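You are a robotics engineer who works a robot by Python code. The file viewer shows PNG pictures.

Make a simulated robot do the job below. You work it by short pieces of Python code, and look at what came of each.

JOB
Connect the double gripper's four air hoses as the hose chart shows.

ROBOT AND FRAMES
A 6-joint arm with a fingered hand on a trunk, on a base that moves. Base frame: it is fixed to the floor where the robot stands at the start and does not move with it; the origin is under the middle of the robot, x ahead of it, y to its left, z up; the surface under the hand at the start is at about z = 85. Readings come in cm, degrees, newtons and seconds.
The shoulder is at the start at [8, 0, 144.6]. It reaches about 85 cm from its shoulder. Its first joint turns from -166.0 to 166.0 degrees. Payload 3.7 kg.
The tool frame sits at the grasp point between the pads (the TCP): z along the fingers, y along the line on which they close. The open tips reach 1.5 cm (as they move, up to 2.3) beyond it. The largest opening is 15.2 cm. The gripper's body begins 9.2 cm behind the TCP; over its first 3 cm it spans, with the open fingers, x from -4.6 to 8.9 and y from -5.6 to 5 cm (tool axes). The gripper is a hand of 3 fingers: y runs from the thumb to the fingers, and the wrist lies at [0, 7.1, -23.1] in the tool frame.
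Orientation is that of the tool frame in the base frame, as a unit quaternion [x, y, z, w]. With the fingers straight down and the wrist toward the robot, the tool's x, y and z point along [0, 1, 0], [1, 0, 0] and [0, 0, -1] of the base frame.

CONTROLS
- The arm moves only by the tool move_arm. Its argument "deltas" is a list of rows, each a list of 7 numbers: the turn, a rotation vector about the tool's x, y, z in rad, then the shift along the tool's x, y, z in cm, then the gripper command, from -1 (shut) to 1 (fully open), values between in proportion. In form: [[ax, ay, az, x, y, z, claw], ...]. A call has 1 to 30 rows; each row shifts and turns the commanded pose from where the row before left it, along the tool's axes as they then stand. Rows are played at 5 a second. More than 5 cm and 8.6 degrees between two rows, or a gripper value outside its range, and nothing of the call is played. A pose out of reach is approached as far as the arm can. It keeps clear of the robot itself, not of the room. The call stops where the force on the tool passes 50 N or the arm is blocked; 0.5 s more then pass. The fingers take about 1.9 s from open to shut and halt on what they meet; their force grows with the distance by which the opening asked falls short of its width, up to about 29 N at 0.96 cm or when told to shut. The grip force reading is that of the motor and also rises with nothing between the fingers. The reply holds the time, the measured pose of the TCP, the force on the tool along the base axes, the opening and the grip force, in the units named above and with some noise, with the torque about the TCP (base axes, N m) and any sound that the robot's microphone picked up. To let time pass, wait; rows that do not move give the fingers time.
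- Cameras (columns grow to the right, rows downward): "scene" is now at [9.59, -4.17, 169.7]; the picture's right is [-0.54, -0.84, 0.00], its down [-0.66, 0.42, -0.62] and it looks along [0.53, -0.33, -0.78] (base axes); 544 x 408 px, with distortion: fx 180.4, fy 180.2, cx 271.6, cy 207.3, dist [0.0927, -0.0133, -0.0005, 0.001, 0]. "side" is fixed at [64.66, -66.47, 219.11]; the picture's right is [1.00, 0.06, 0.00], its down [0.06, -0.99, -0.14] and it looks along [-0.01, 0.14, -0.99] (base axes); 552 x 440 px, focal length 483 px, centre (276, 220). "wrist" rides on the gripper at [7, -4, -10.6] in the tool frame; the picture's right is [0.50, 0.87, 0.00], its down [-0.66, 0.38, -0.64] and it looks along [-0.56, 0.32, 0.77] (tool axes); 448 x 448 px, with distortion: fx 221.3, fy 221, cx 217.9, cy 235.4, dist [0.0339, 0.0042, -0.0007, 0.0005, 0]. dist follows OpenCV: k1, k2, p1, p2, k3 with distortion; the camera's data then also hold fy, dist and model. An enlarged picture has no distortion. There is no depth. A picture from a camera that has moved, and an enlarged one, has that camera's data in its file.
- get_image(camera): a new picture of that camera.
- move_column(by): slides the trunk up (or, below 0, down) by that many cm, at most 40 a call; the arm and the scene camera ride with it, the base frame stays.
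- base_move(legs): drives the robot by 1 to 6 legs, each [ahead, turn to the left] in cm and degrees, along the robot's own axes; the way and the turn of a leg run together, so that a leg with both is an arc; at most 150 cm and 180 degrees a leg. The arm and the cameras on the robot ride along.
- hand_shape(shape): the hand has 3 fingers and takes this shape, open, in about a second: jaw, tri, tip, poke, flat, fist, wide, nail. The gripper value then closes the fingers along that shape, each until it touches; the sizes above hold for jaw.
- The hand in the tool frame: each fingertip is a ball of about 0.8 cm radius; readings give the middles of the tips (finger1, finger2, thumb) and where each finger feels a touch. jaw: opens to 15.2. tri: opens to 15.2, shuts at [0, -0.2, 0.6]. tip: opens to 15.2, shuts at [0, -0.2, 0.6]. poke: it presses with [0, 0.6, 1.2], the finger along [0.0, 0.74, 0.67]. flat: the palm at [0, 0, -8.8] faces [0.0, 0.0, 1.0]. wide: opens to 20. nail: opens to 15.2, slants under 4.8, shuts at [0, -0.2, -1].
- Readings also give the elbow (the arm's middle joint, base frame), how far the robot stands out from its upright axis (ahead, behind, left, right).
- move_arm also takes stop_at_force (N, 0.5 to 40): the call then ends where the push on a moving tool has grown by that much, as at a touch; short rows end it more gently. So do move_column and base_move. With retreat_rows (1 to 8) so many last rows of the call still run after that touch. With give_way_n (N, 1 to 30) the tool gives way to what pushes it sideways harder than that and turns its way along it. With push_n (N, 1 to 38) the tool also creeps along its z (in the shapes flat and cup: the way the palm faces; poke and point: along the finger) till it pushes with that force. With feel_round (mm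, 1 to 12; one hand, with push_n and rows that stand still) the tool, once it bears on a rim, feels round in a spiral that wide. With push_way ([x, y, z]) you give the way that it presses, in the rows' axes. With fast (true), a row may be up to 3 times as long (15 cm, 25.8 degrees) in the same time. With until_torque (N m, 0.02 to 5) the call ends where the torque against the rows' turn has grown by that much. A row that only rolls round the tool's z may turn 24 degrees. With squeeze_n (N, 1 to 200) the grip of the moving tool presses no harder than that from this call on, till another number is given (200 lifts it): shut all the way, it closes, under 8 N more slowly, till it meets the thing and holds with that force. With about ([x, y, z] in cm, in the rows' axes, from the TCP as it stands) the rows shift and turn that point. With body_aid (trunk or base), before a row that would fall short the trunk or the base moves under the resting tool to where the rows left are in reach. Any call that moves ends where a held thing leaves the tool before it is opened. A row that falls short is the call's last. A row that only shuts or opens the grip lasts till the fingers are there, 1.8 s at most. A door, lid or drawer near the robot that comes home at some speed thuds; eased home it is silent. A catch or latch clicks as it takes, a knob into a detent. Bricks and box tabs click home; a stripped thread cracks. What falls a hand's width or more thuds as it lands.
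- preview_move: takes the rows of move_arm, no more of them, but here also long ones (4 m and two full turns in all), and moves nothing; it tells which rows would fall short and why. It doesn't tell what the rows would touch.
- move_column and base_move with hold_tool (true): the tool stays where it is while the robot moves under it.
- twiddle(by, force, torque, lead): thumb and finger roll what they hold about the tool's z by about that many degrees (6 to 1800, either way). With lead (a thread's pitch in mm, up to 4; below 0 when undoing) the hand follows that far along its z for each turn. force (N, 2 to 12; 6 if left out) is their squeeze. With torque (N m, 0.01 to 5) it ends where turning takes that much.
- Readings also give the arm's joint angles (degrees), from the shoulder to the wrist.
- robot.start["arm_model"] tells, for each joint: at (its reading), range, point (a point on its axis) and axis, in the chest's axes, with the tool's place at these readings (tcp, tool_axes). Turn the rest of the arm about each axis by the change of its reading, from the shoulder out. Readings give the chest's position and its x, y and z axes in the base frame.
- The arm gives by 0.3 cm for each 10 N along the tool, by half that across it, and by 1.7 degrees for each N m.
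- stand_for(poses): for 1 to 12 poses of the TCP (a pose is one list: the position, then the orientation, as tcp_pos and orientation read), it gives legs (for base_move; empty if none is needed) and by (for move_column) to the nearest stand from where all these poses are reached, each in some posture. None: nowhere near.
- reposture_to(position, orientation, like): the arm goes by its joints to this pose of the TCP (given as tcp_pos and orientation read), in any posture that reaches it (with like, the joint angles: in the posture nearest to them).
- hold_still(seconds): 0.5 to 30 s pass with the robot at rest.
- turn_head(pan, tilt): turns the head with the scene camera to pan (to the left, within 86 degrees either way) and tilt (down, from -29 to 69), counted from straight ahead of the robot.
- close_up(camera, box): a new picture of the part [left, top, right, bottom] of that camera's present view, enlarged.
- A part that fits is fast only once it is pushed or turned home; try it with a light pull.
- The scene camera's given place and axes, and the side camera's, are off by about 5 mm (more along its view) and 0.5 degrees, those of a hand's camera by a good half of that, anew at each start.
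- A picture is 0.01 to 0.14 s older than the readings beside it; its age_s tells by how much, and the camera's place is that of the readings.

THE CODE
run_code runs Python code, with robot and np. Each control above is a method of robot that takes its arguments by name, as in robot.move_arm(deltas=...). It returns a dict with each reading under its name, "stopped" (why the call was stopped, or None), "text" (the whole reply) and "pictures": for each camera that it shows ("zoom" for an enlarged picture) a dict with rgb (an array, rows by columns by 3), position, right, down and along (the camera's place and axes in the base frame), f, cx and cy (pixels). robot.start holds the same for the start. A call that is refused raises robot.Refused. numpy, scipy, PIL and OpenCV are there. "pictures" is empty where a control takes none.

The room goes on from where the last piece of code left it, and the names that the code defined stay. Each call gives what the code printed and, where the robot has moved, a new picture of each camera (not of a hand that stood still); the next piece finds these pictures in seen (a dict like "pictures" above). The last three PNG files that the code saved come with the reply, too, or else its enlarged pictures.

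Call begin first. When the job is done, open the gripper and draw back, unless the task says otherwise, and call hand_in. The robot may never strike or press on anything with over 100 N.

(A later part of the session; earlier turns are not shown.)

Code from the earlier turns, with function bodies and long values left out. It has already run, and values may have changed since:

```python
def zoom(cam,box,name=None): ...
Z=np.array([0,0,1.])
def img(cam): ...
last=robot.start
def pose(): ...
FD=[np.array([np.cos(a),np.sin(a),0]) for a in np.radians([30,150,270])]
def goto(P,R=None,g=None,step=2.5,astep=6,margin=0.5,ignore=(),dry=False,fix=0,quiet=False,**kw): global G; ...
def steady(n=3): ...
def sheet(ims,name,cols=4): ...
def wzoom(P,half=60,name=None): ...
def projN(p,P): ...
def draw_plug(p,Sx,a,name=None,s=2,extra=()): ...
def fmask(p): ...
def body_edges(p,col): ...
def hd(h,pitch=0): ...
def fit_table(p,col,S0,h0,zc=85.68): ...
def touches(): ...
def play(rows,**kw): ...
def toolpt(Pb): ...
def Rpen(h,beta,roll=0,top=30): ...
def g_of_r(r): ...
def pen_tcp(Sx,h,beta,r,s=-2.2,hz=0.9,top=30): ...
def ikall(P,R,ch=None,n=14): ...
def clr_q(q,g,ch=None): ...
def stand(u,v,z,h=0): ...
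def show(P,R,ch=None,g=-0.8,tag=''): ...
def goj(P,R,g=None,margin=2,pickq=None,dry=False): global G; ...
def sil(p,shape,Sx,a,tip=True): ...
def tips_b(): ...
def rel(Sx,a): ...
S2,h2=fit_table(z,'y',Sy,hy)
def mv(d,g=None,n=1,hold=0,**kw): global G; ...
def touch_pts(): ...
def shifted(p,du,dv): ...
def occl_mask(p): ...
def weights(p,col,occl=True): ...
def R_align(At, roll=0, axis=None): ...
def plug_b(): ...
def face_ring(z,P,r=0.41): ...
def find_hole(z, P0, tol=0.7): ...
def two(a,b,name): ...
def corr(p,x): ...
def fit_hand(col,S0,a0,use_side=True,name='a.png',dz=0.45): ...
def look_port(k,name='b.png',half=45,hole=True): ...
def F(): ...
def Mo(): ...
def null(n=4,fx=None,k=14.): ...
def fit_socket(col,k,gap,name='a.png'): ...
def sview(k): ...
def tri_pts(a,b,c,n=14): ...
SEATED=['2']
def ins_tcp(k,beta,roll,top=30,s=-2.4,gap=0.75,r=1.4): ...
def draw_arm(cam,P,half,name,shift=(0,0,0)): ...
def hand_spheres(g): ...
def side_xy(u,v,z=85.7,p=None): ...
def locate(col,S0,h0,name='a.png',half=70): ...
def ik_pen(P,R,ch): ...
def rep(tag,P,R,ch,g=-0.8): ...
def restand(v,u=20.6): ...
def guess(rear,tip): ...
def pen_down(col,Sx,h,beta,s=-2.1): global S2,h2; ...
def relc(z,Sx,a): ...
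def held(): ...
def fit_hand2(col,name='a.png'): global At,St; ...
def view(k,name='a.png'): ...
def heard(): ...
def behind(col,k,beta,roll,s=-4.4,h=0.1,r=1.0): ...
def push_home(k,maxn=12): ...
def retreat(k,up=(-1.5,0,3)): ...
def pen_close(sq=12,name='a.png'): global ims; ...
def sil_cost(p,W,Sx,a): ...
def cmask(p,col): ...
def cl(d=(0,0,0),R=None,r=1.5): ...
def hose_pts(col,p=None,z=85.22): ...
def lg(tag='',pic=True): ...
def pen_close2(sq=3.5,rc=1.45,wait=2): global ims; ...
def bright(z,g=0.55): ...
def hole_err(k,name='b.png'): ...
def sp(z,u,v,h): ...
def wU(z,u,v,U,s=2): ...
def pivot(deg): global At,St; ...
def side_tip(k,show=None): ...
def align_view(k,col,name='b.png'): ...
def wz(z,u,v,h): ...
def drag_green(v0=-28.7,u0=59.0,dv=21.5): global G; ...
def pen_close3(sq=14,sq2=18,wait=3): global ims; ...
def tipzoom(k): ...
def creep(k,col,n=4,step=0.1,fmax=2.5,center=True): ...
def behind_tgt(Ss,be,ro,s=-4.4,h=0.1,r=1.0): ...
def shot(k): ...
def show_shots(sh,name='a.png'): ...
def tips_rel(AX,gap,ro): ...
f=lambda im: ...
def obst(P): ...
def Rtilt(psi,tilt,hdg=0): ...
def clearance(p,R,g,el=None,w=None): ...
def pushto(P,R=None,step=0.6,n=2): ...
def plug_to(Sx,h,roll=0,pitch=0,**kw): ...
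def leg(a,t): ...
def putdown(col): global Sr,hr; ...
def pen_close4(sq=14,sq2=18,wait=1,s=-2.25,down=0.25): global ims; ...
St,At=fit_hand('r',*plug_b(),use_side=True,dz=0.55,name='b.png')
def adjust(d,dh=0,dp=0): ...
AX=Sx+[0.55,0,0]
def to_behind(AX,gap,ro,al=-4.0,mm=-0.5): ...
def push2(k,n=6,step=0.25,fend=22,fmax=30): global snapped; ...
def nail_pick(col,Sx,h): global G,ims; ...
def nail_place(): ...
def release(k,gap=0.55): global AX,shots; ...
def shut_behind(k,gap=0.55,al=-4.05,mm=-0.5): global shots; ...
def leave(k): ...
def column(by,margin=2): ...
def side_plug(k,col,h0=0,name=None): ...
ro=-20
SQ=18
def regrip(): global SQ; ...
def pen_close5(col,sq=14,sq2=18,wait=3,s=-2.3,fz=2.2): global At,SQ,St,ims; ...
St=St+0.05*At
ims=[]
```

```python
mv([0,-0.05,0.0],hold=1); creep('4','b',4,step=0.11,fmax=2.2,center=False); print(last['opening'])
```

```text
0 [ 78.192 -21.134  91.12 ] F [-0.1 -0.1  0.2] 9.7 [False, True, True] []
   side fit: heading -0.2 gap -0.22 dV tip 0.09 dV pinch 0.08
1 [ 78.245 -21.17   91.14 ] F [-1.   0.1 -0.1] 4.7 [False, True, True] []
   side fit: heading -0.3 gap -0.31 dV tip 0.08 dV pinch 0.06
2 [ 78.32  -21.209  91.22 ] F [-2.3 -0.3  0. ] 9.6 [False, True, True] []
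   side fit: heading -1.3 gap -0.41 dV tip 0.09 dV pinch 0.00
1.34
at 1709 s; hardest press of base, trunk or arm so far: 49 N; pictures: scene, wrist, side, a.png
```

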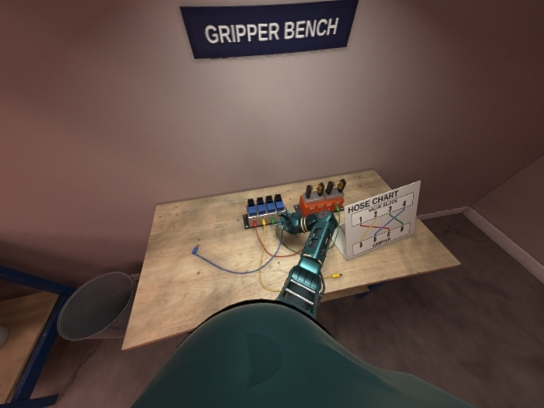

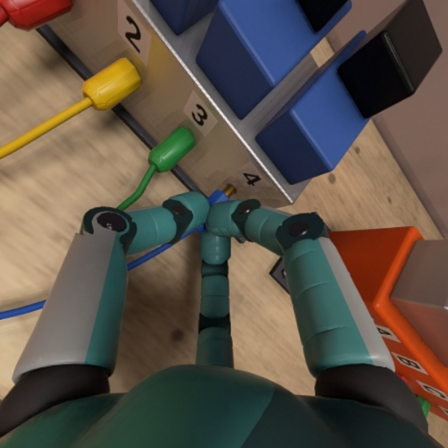

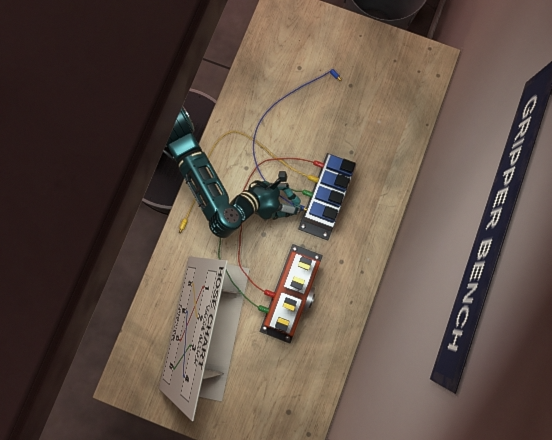

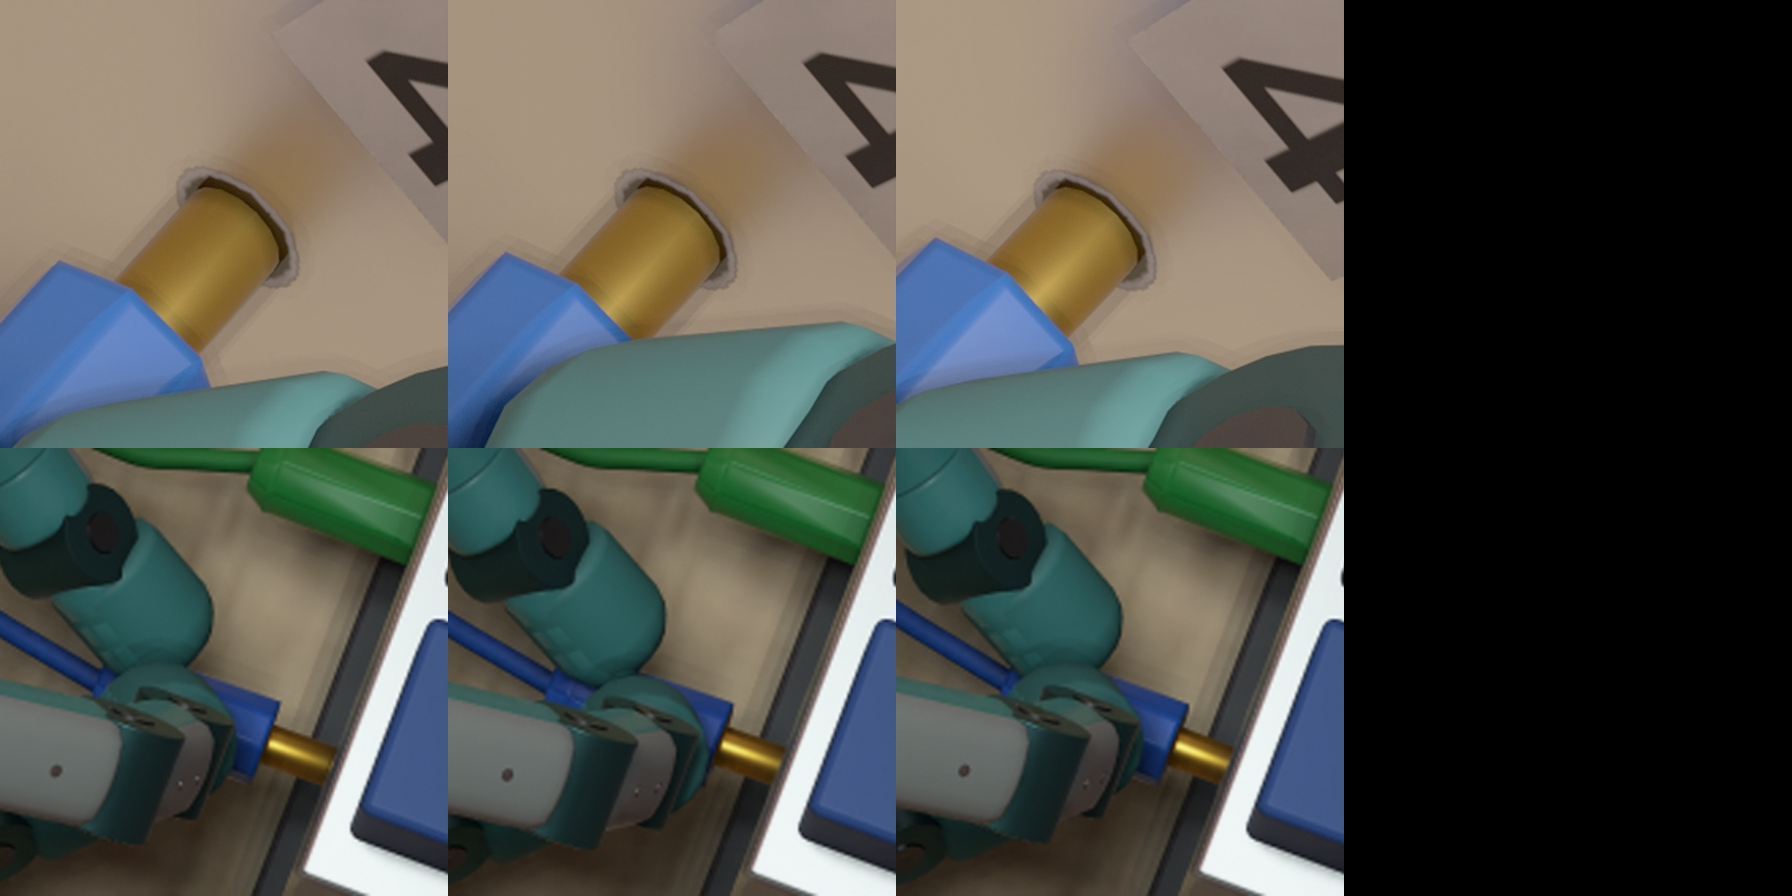

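```python
SQ=16; mv([0,0,0],hold=1,squeeze_n=SQ); creep('4','b',5,step=0.12,fmax=4.8,center=False); print(last['opening'])
```

```text
0 [ 78.336 -21.225  91.23 ] F [-3.5 -0.3  0.4] 16.3 [False, True, True] []
   side fit: heading 0.1 gap -0.44 dV tip 0.05 dV pinch 0.06
1 [ 78.413 -21.138  91.24 ] F [-3.9  0.2  0. ] 16.2 [False, True, True] []
   side fit: heading 0.5 gap -0.46 dV tip 0.06 dV pinch 0.09
2 [ 78.528 -21.238  91.29 ] F [-5.1 -0.8 -0.5] 15.9 [False, True, True] []
   side fit: heading -0.4 gap -0.51 dV tip 0.07 dV pinch 0.05
1.18
at 1715 s; hardest press of base, trunk or arm so far: 49 N; pictures: scene, wrist, side, a.png
```

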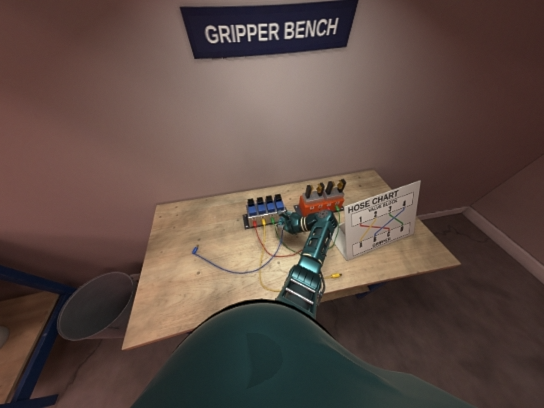

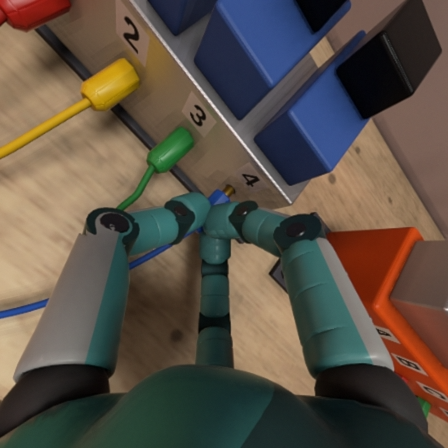

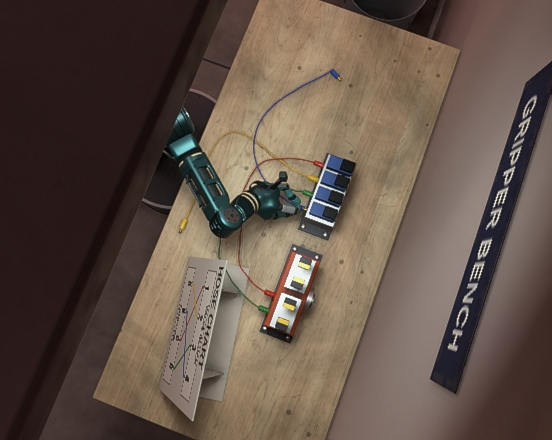

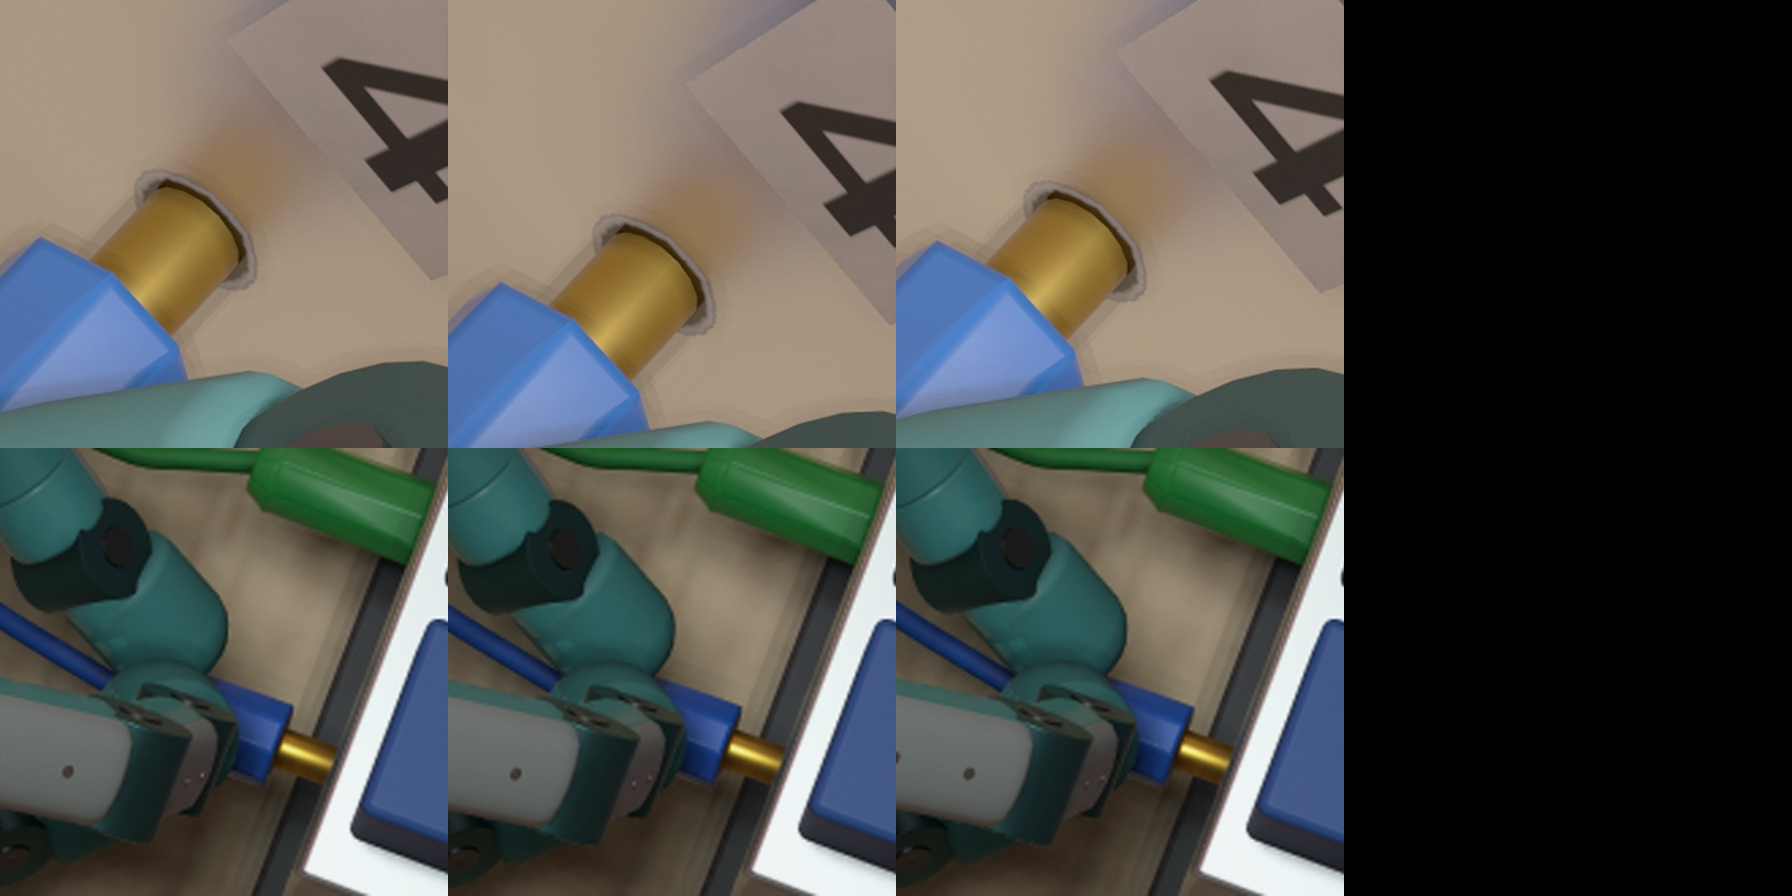

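```python
mv([0,-0.02,-0.02]); creep('4','b',2,step=0.1,fmax=6.0,center=False); print(last['opening'])
```

```text
0 [ 78.544 -21.255  91.08 ] F [-5.2 -0.3  0.5] 16.0 [True, True, True] []
   side fit: heading -0.0 gap -0.56 dV tip 0.07 dV pinch 0.06
1 [ 78.562 -21.312  91.21 ] F [-4.9 -0.9  0.7] 16.1 [True, True, True] []
   side fit: heading 2.1 gap -0.68 dV tip 0.02 dV pinch 0.15
1.16
at 1719 s; hardest press of base, trunk or arm so far: 49 N; pictures: scene, wrist, side, a.png
```

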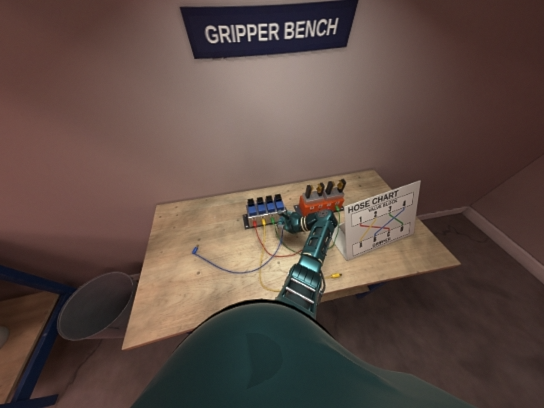

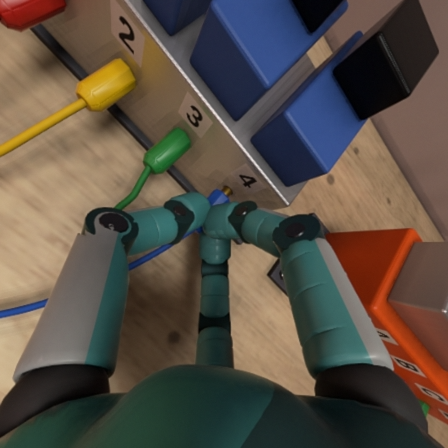

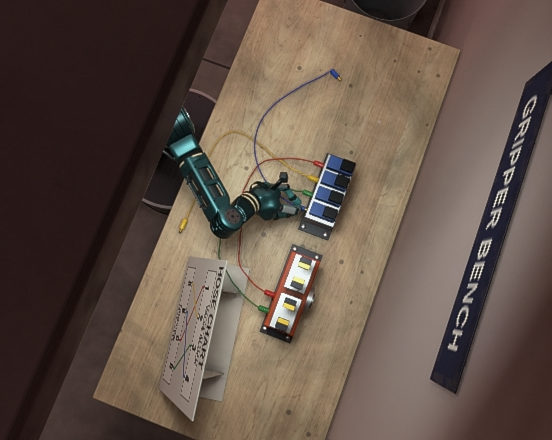

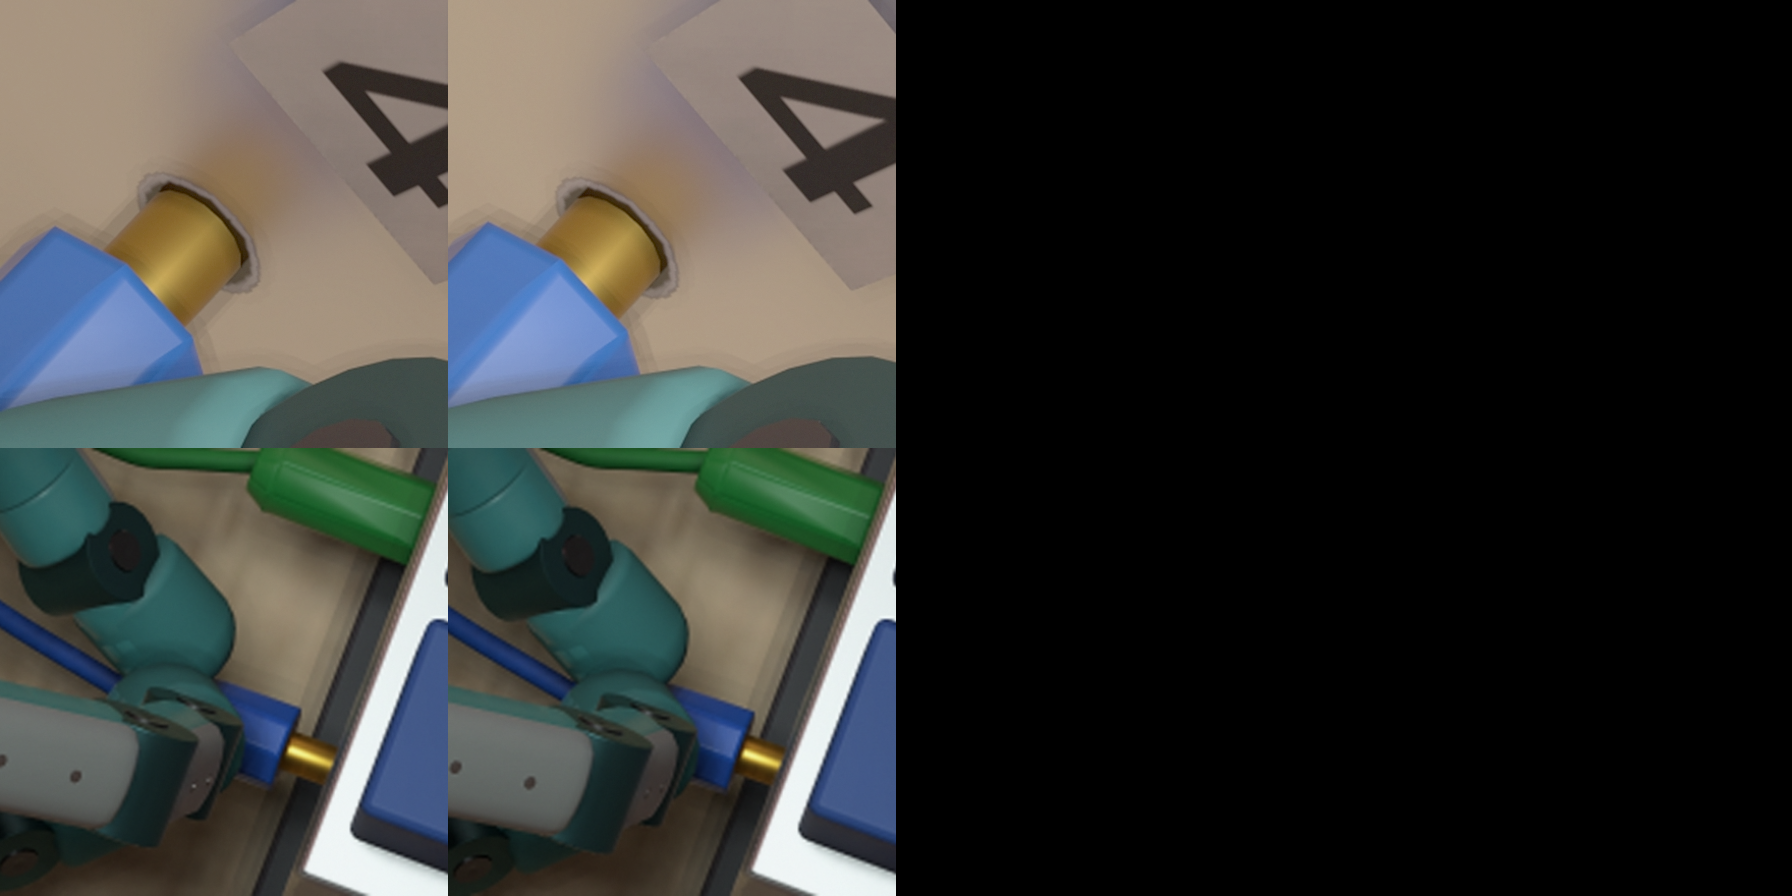

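```python
release('4',0.6)
```

```text
AX [ 81.27  -20.924  90.064] [ 1. -0. -0.] [-2.869 -0.642  0.57 ]
[-0.764  0.066  0.78 ] [None, None, [-0.46, -1.11, 0.88]]
[-0.18   0.038 -0.09 ] [None, None, None]
[-0.078  0.384  0.22 ] [None, None, None]
[[-1.25, 2.37, -0.3], [-3.61, -0.05, 1.73], [-3.63, -0.09, -2.25]]
at 1725 s; hardest press of base, trunk or arm so far: 49 N; pictures: scene, wrist, side, a.png
```

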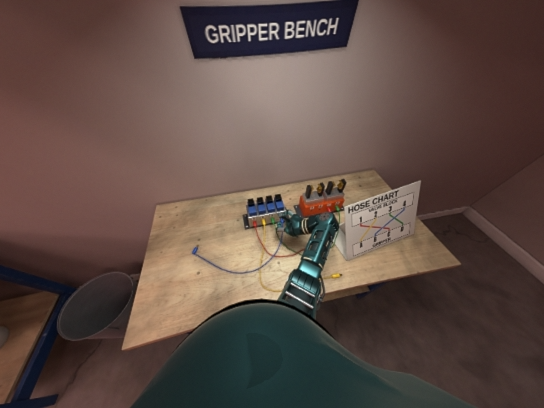

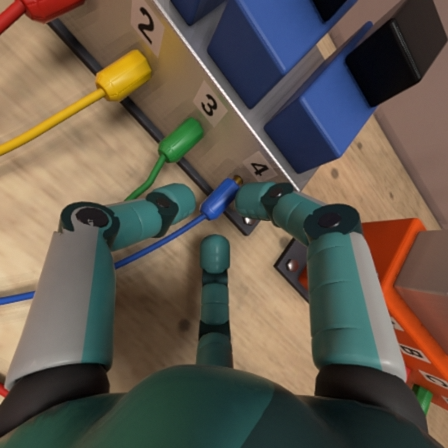

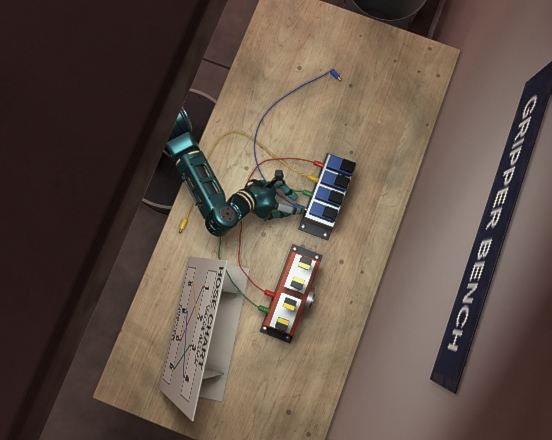

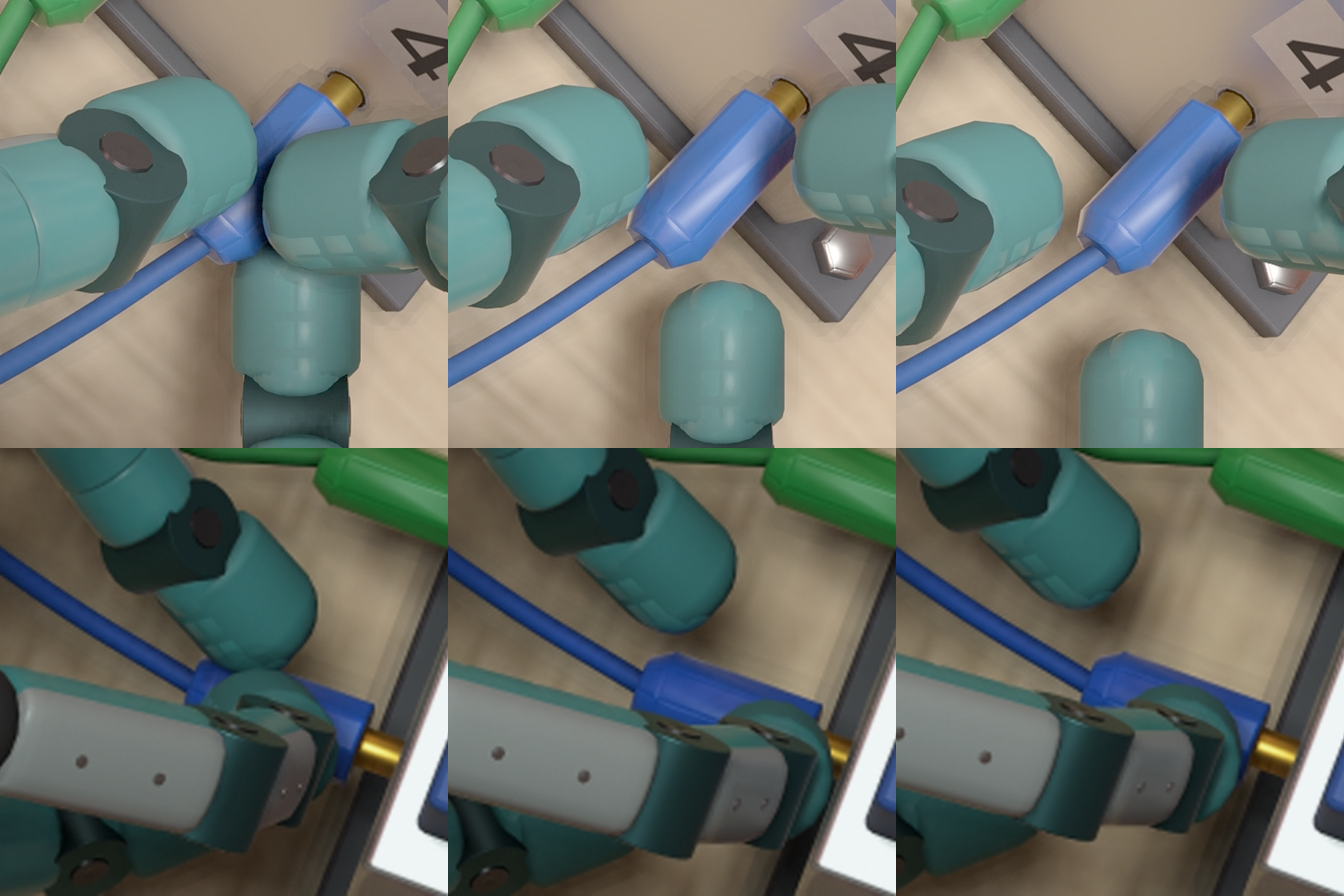

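```python
m=np.array([0,np.sin(np.radians(ro)),np.cos(np.radians(ro))]); w=np.array([0,-m[2],m[1]]); AX=AX-0.14*w
shut_behind('4',0.6,-4.1,-0.6)
```

```text
clear [-0.5  0.1 -0.5] 0.01 {'table': (3.1, 4), 'valve': (1.9, 0), 'plugs': (1.5, 8)}
[[-1.78, 1.87, 0.04], [-4.14, -0.55, 2.06], [-4.16, -0.6, -1.92]] [-0.062 -0.239 -0.13 ]
[-0.036  0.083 -0.05 ] [None, None, None] 0.0
[-1.412  0.23   0.97 ] [[0.72, 0.29, 1.19], None, None] 4.9 [[-2.78, 1.02, 0.09], [-3.51, -0.19, 0.8], [-3.58, -0.19, -0.35]]
[-2.521  0.461  1.44 ] [[0.74, 0.24, 1.18], None, None] 4.3 [[-2.78, 1.02, 0.09], [-3.51, -0.19, 0.8], [-3.66, -0.1, -0.43]]
at 1730 s; hardest press of base, trunk or arm so far: 49 N; pictures: scene, wrist, side, a.png
```

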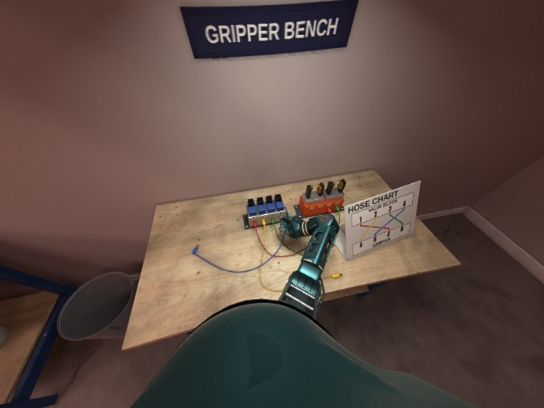

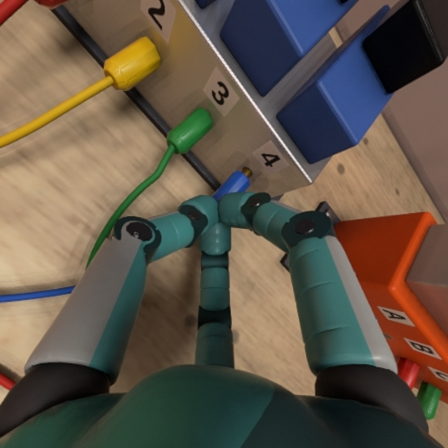

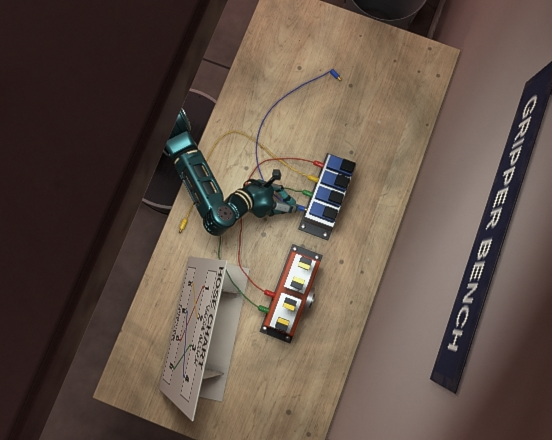

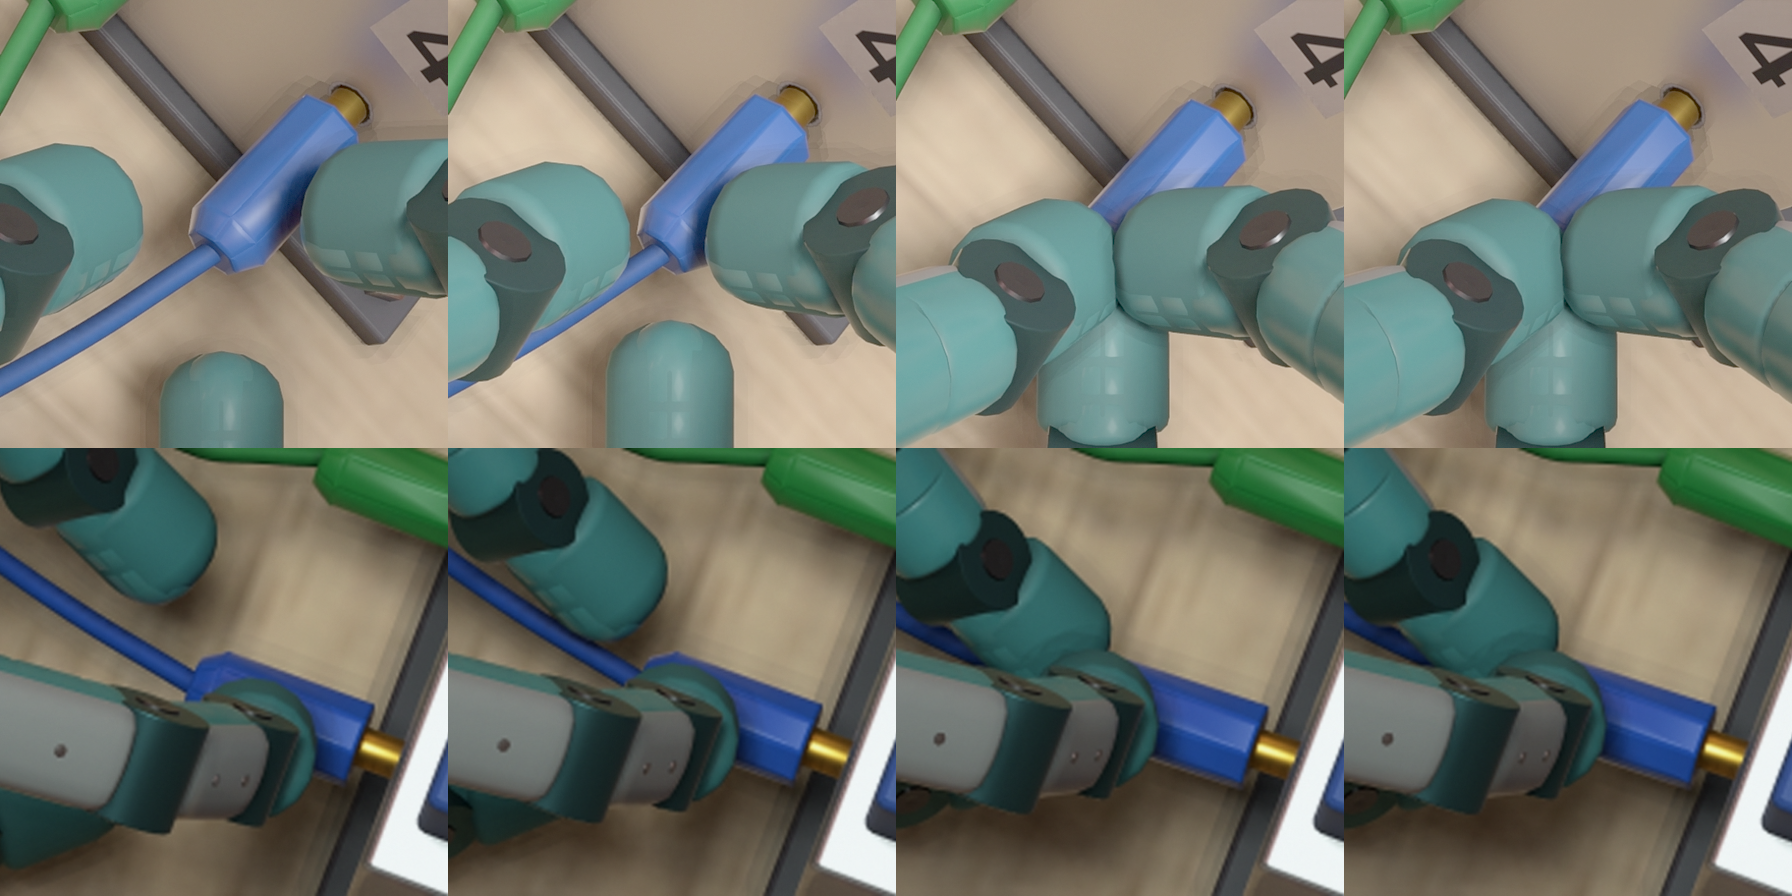

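```python
snapped=False
mv(0.09*m,hold=2); push2('4',5,fend=17,fmax=26); print(snapped)
```

```text
0 [-5.7  0.1  0.3] [ 76.862 -21.234  90.82 ] 4.7 [True, False, False] []
1 [-8.6  0.1  0.8] [ 76.889 -21.288  90.77 ] 5.0 [True, False, False] []
2 [-10.9  -0.5   1. ] [ 76.981 -21.113  90.86 ] 5.2 [True, False, True] []
3 [-13.6  -0.1   1.2] [ 76.995 -21.056  90.92 ] 5.5 [True, False, True] []
4 [-16.1   0.2   2.3] [ 77.152 -21.123  90.8  ] 4.9 [True, False, True] []
False
at 1736 s; hardest press of base, trunk or arm so far: 49 N; pictures: scene, wrist, side, a.png
```

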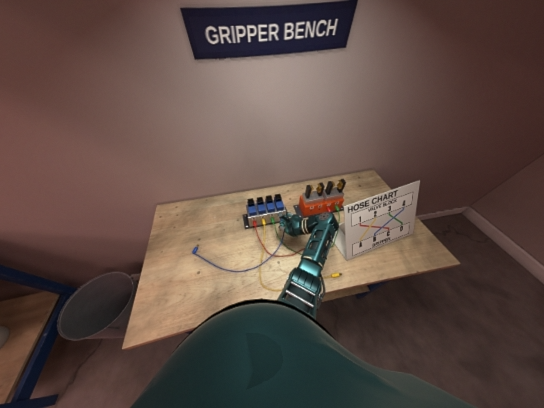

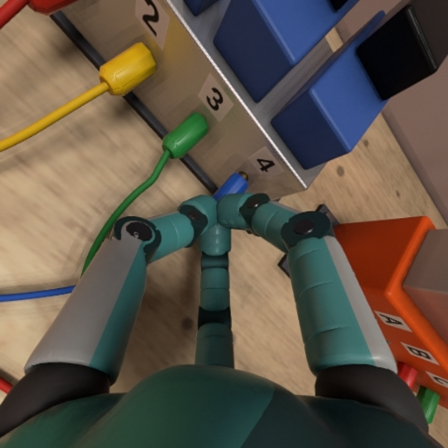

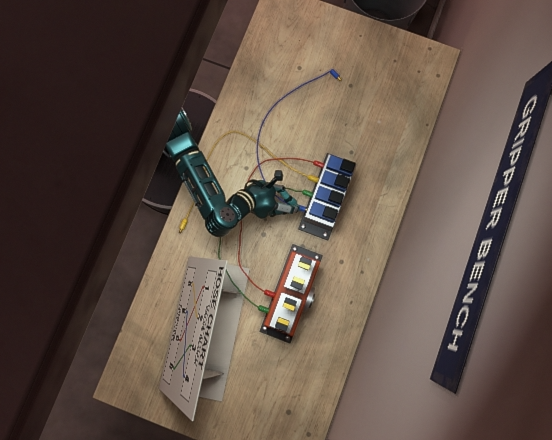

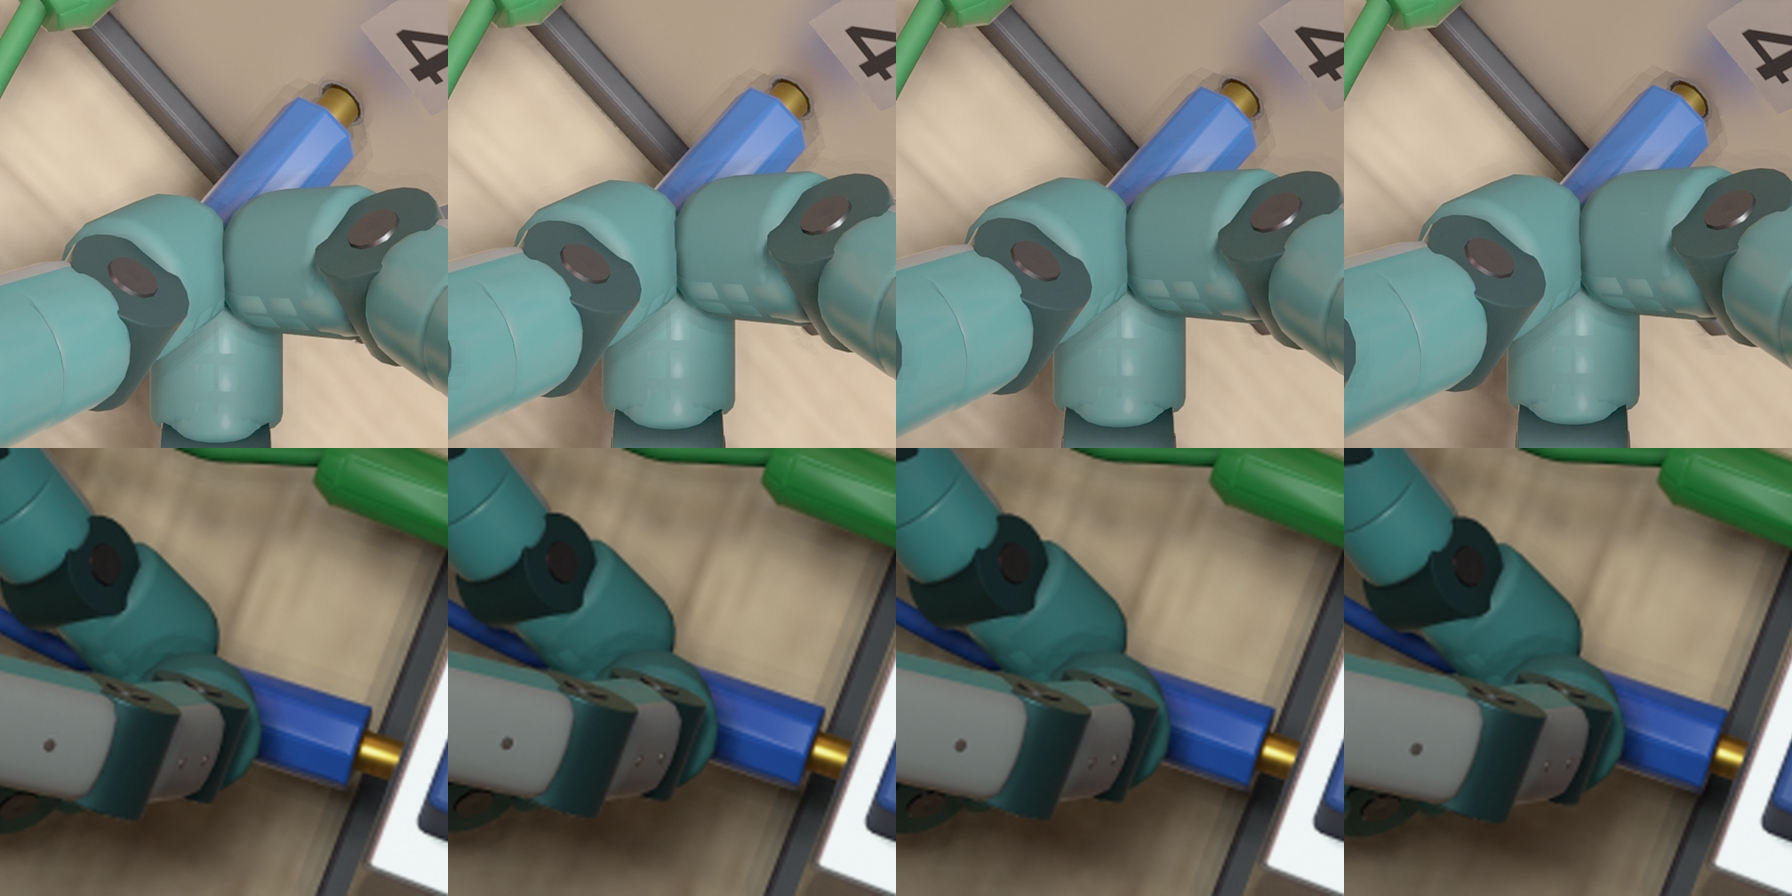

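```python
push2('4',5,fend=19,fmax=27); print(snapped)
```

```text
0 [-12.9   0.8   0.8] [ 77.706 -21.055  91.12 ] 5.1 [True, False, True] ['heard: snap']
1 [-16.4   1.3   1.5] [ 77.748 -21.052  91.15 ] 4.7 [True, False, True] []
2 [-19.9   1.    2.8] [ 77.684 -21.051  91.06 ] 5.2 [True, True, True] []
True
at 1740 s; hardest press of base, trunk or arm so far: 49 N; pictures: scene, wrist, side, a.png
```

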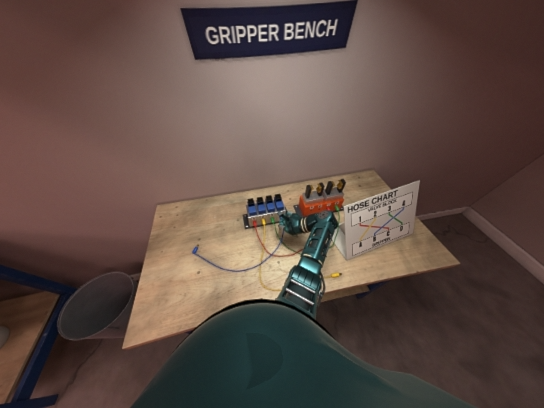

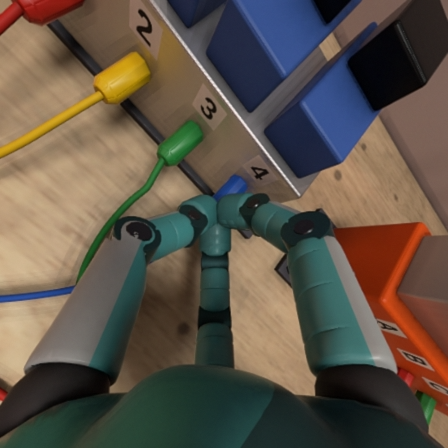

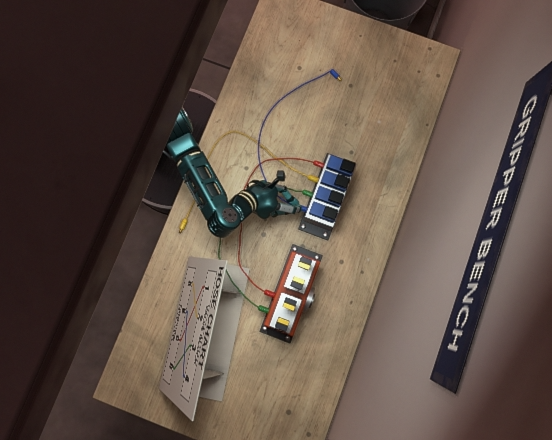

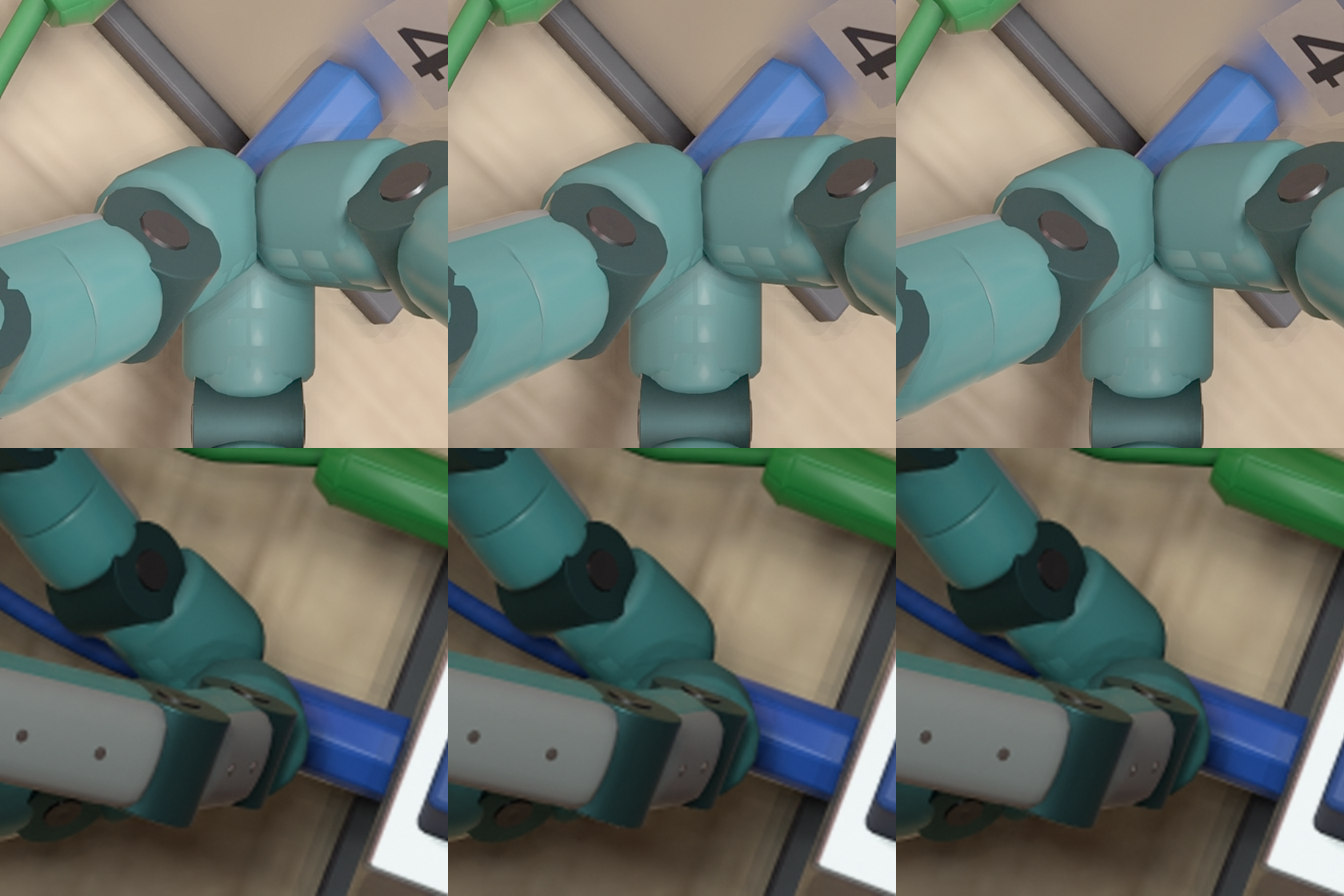

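```python
SEATED.append('4'); shots=[]
for i in range(3): mv([-0.7,0,0],n=2,hold=1); print(F().round(1),end=' ')
mv([-0.4,0,0],g_of_r(2.2),n=2,hold=4); print(F(),touch_pts()); shots.append(shot('4'))
p,R=pose(); goto(p+[0,0,3],step=0.8,ignore=('plugs',),quiet=True); print(F()); shots.append(shot('4'))
plug_to([75,-19,97],-12,5,step=1.0,astep=3,quiet=True); shots.append(shot('4')); show_shots(shots)
plug_to([74,-2,97],-20,5,step=1.5,astep=3,g=g_of_r(2.9))
S=img('side'); zoom('side',[320,60,352,90],'b.png'); Sg,hg=guess((331.5,70.5),(341,80))
```

```text
[-10.5   0.4   0.8] [-0.3  1.6  0.6] [ 7.6  0.5 -0.8] [-0.572  0.188 -0.11 ] [None, None, None]
[ 0.369 -0.513 -0.1  ]
  check: ikerr 0.00 qend [-10.   4.   0. 124.  17. -96.  79.] {}
t 1750.3 tcp [72.025 -0.965 98.11 ] psi -157.8 z [ 0.643 -0.304 -0.703] F [0.131 0.25  0.2  ] open 4.28 grip 0.1 q [-9.6, 3.8, 0.0, 124.0, 16.9, -96.0, 78.7]  
   > joints allow a turn about the tool's z of: [80.0, -30.0]
   > hardest press of base, trunk or arm so far: 49 N
   > stops so far: 1
guess [76.381 19.876 85.68 ] -26.444745221344522
at 1750 s; hardest press of base, trunk or arm so far: 49 N; pictures: scene, wrist, side, a.png, b.png
```

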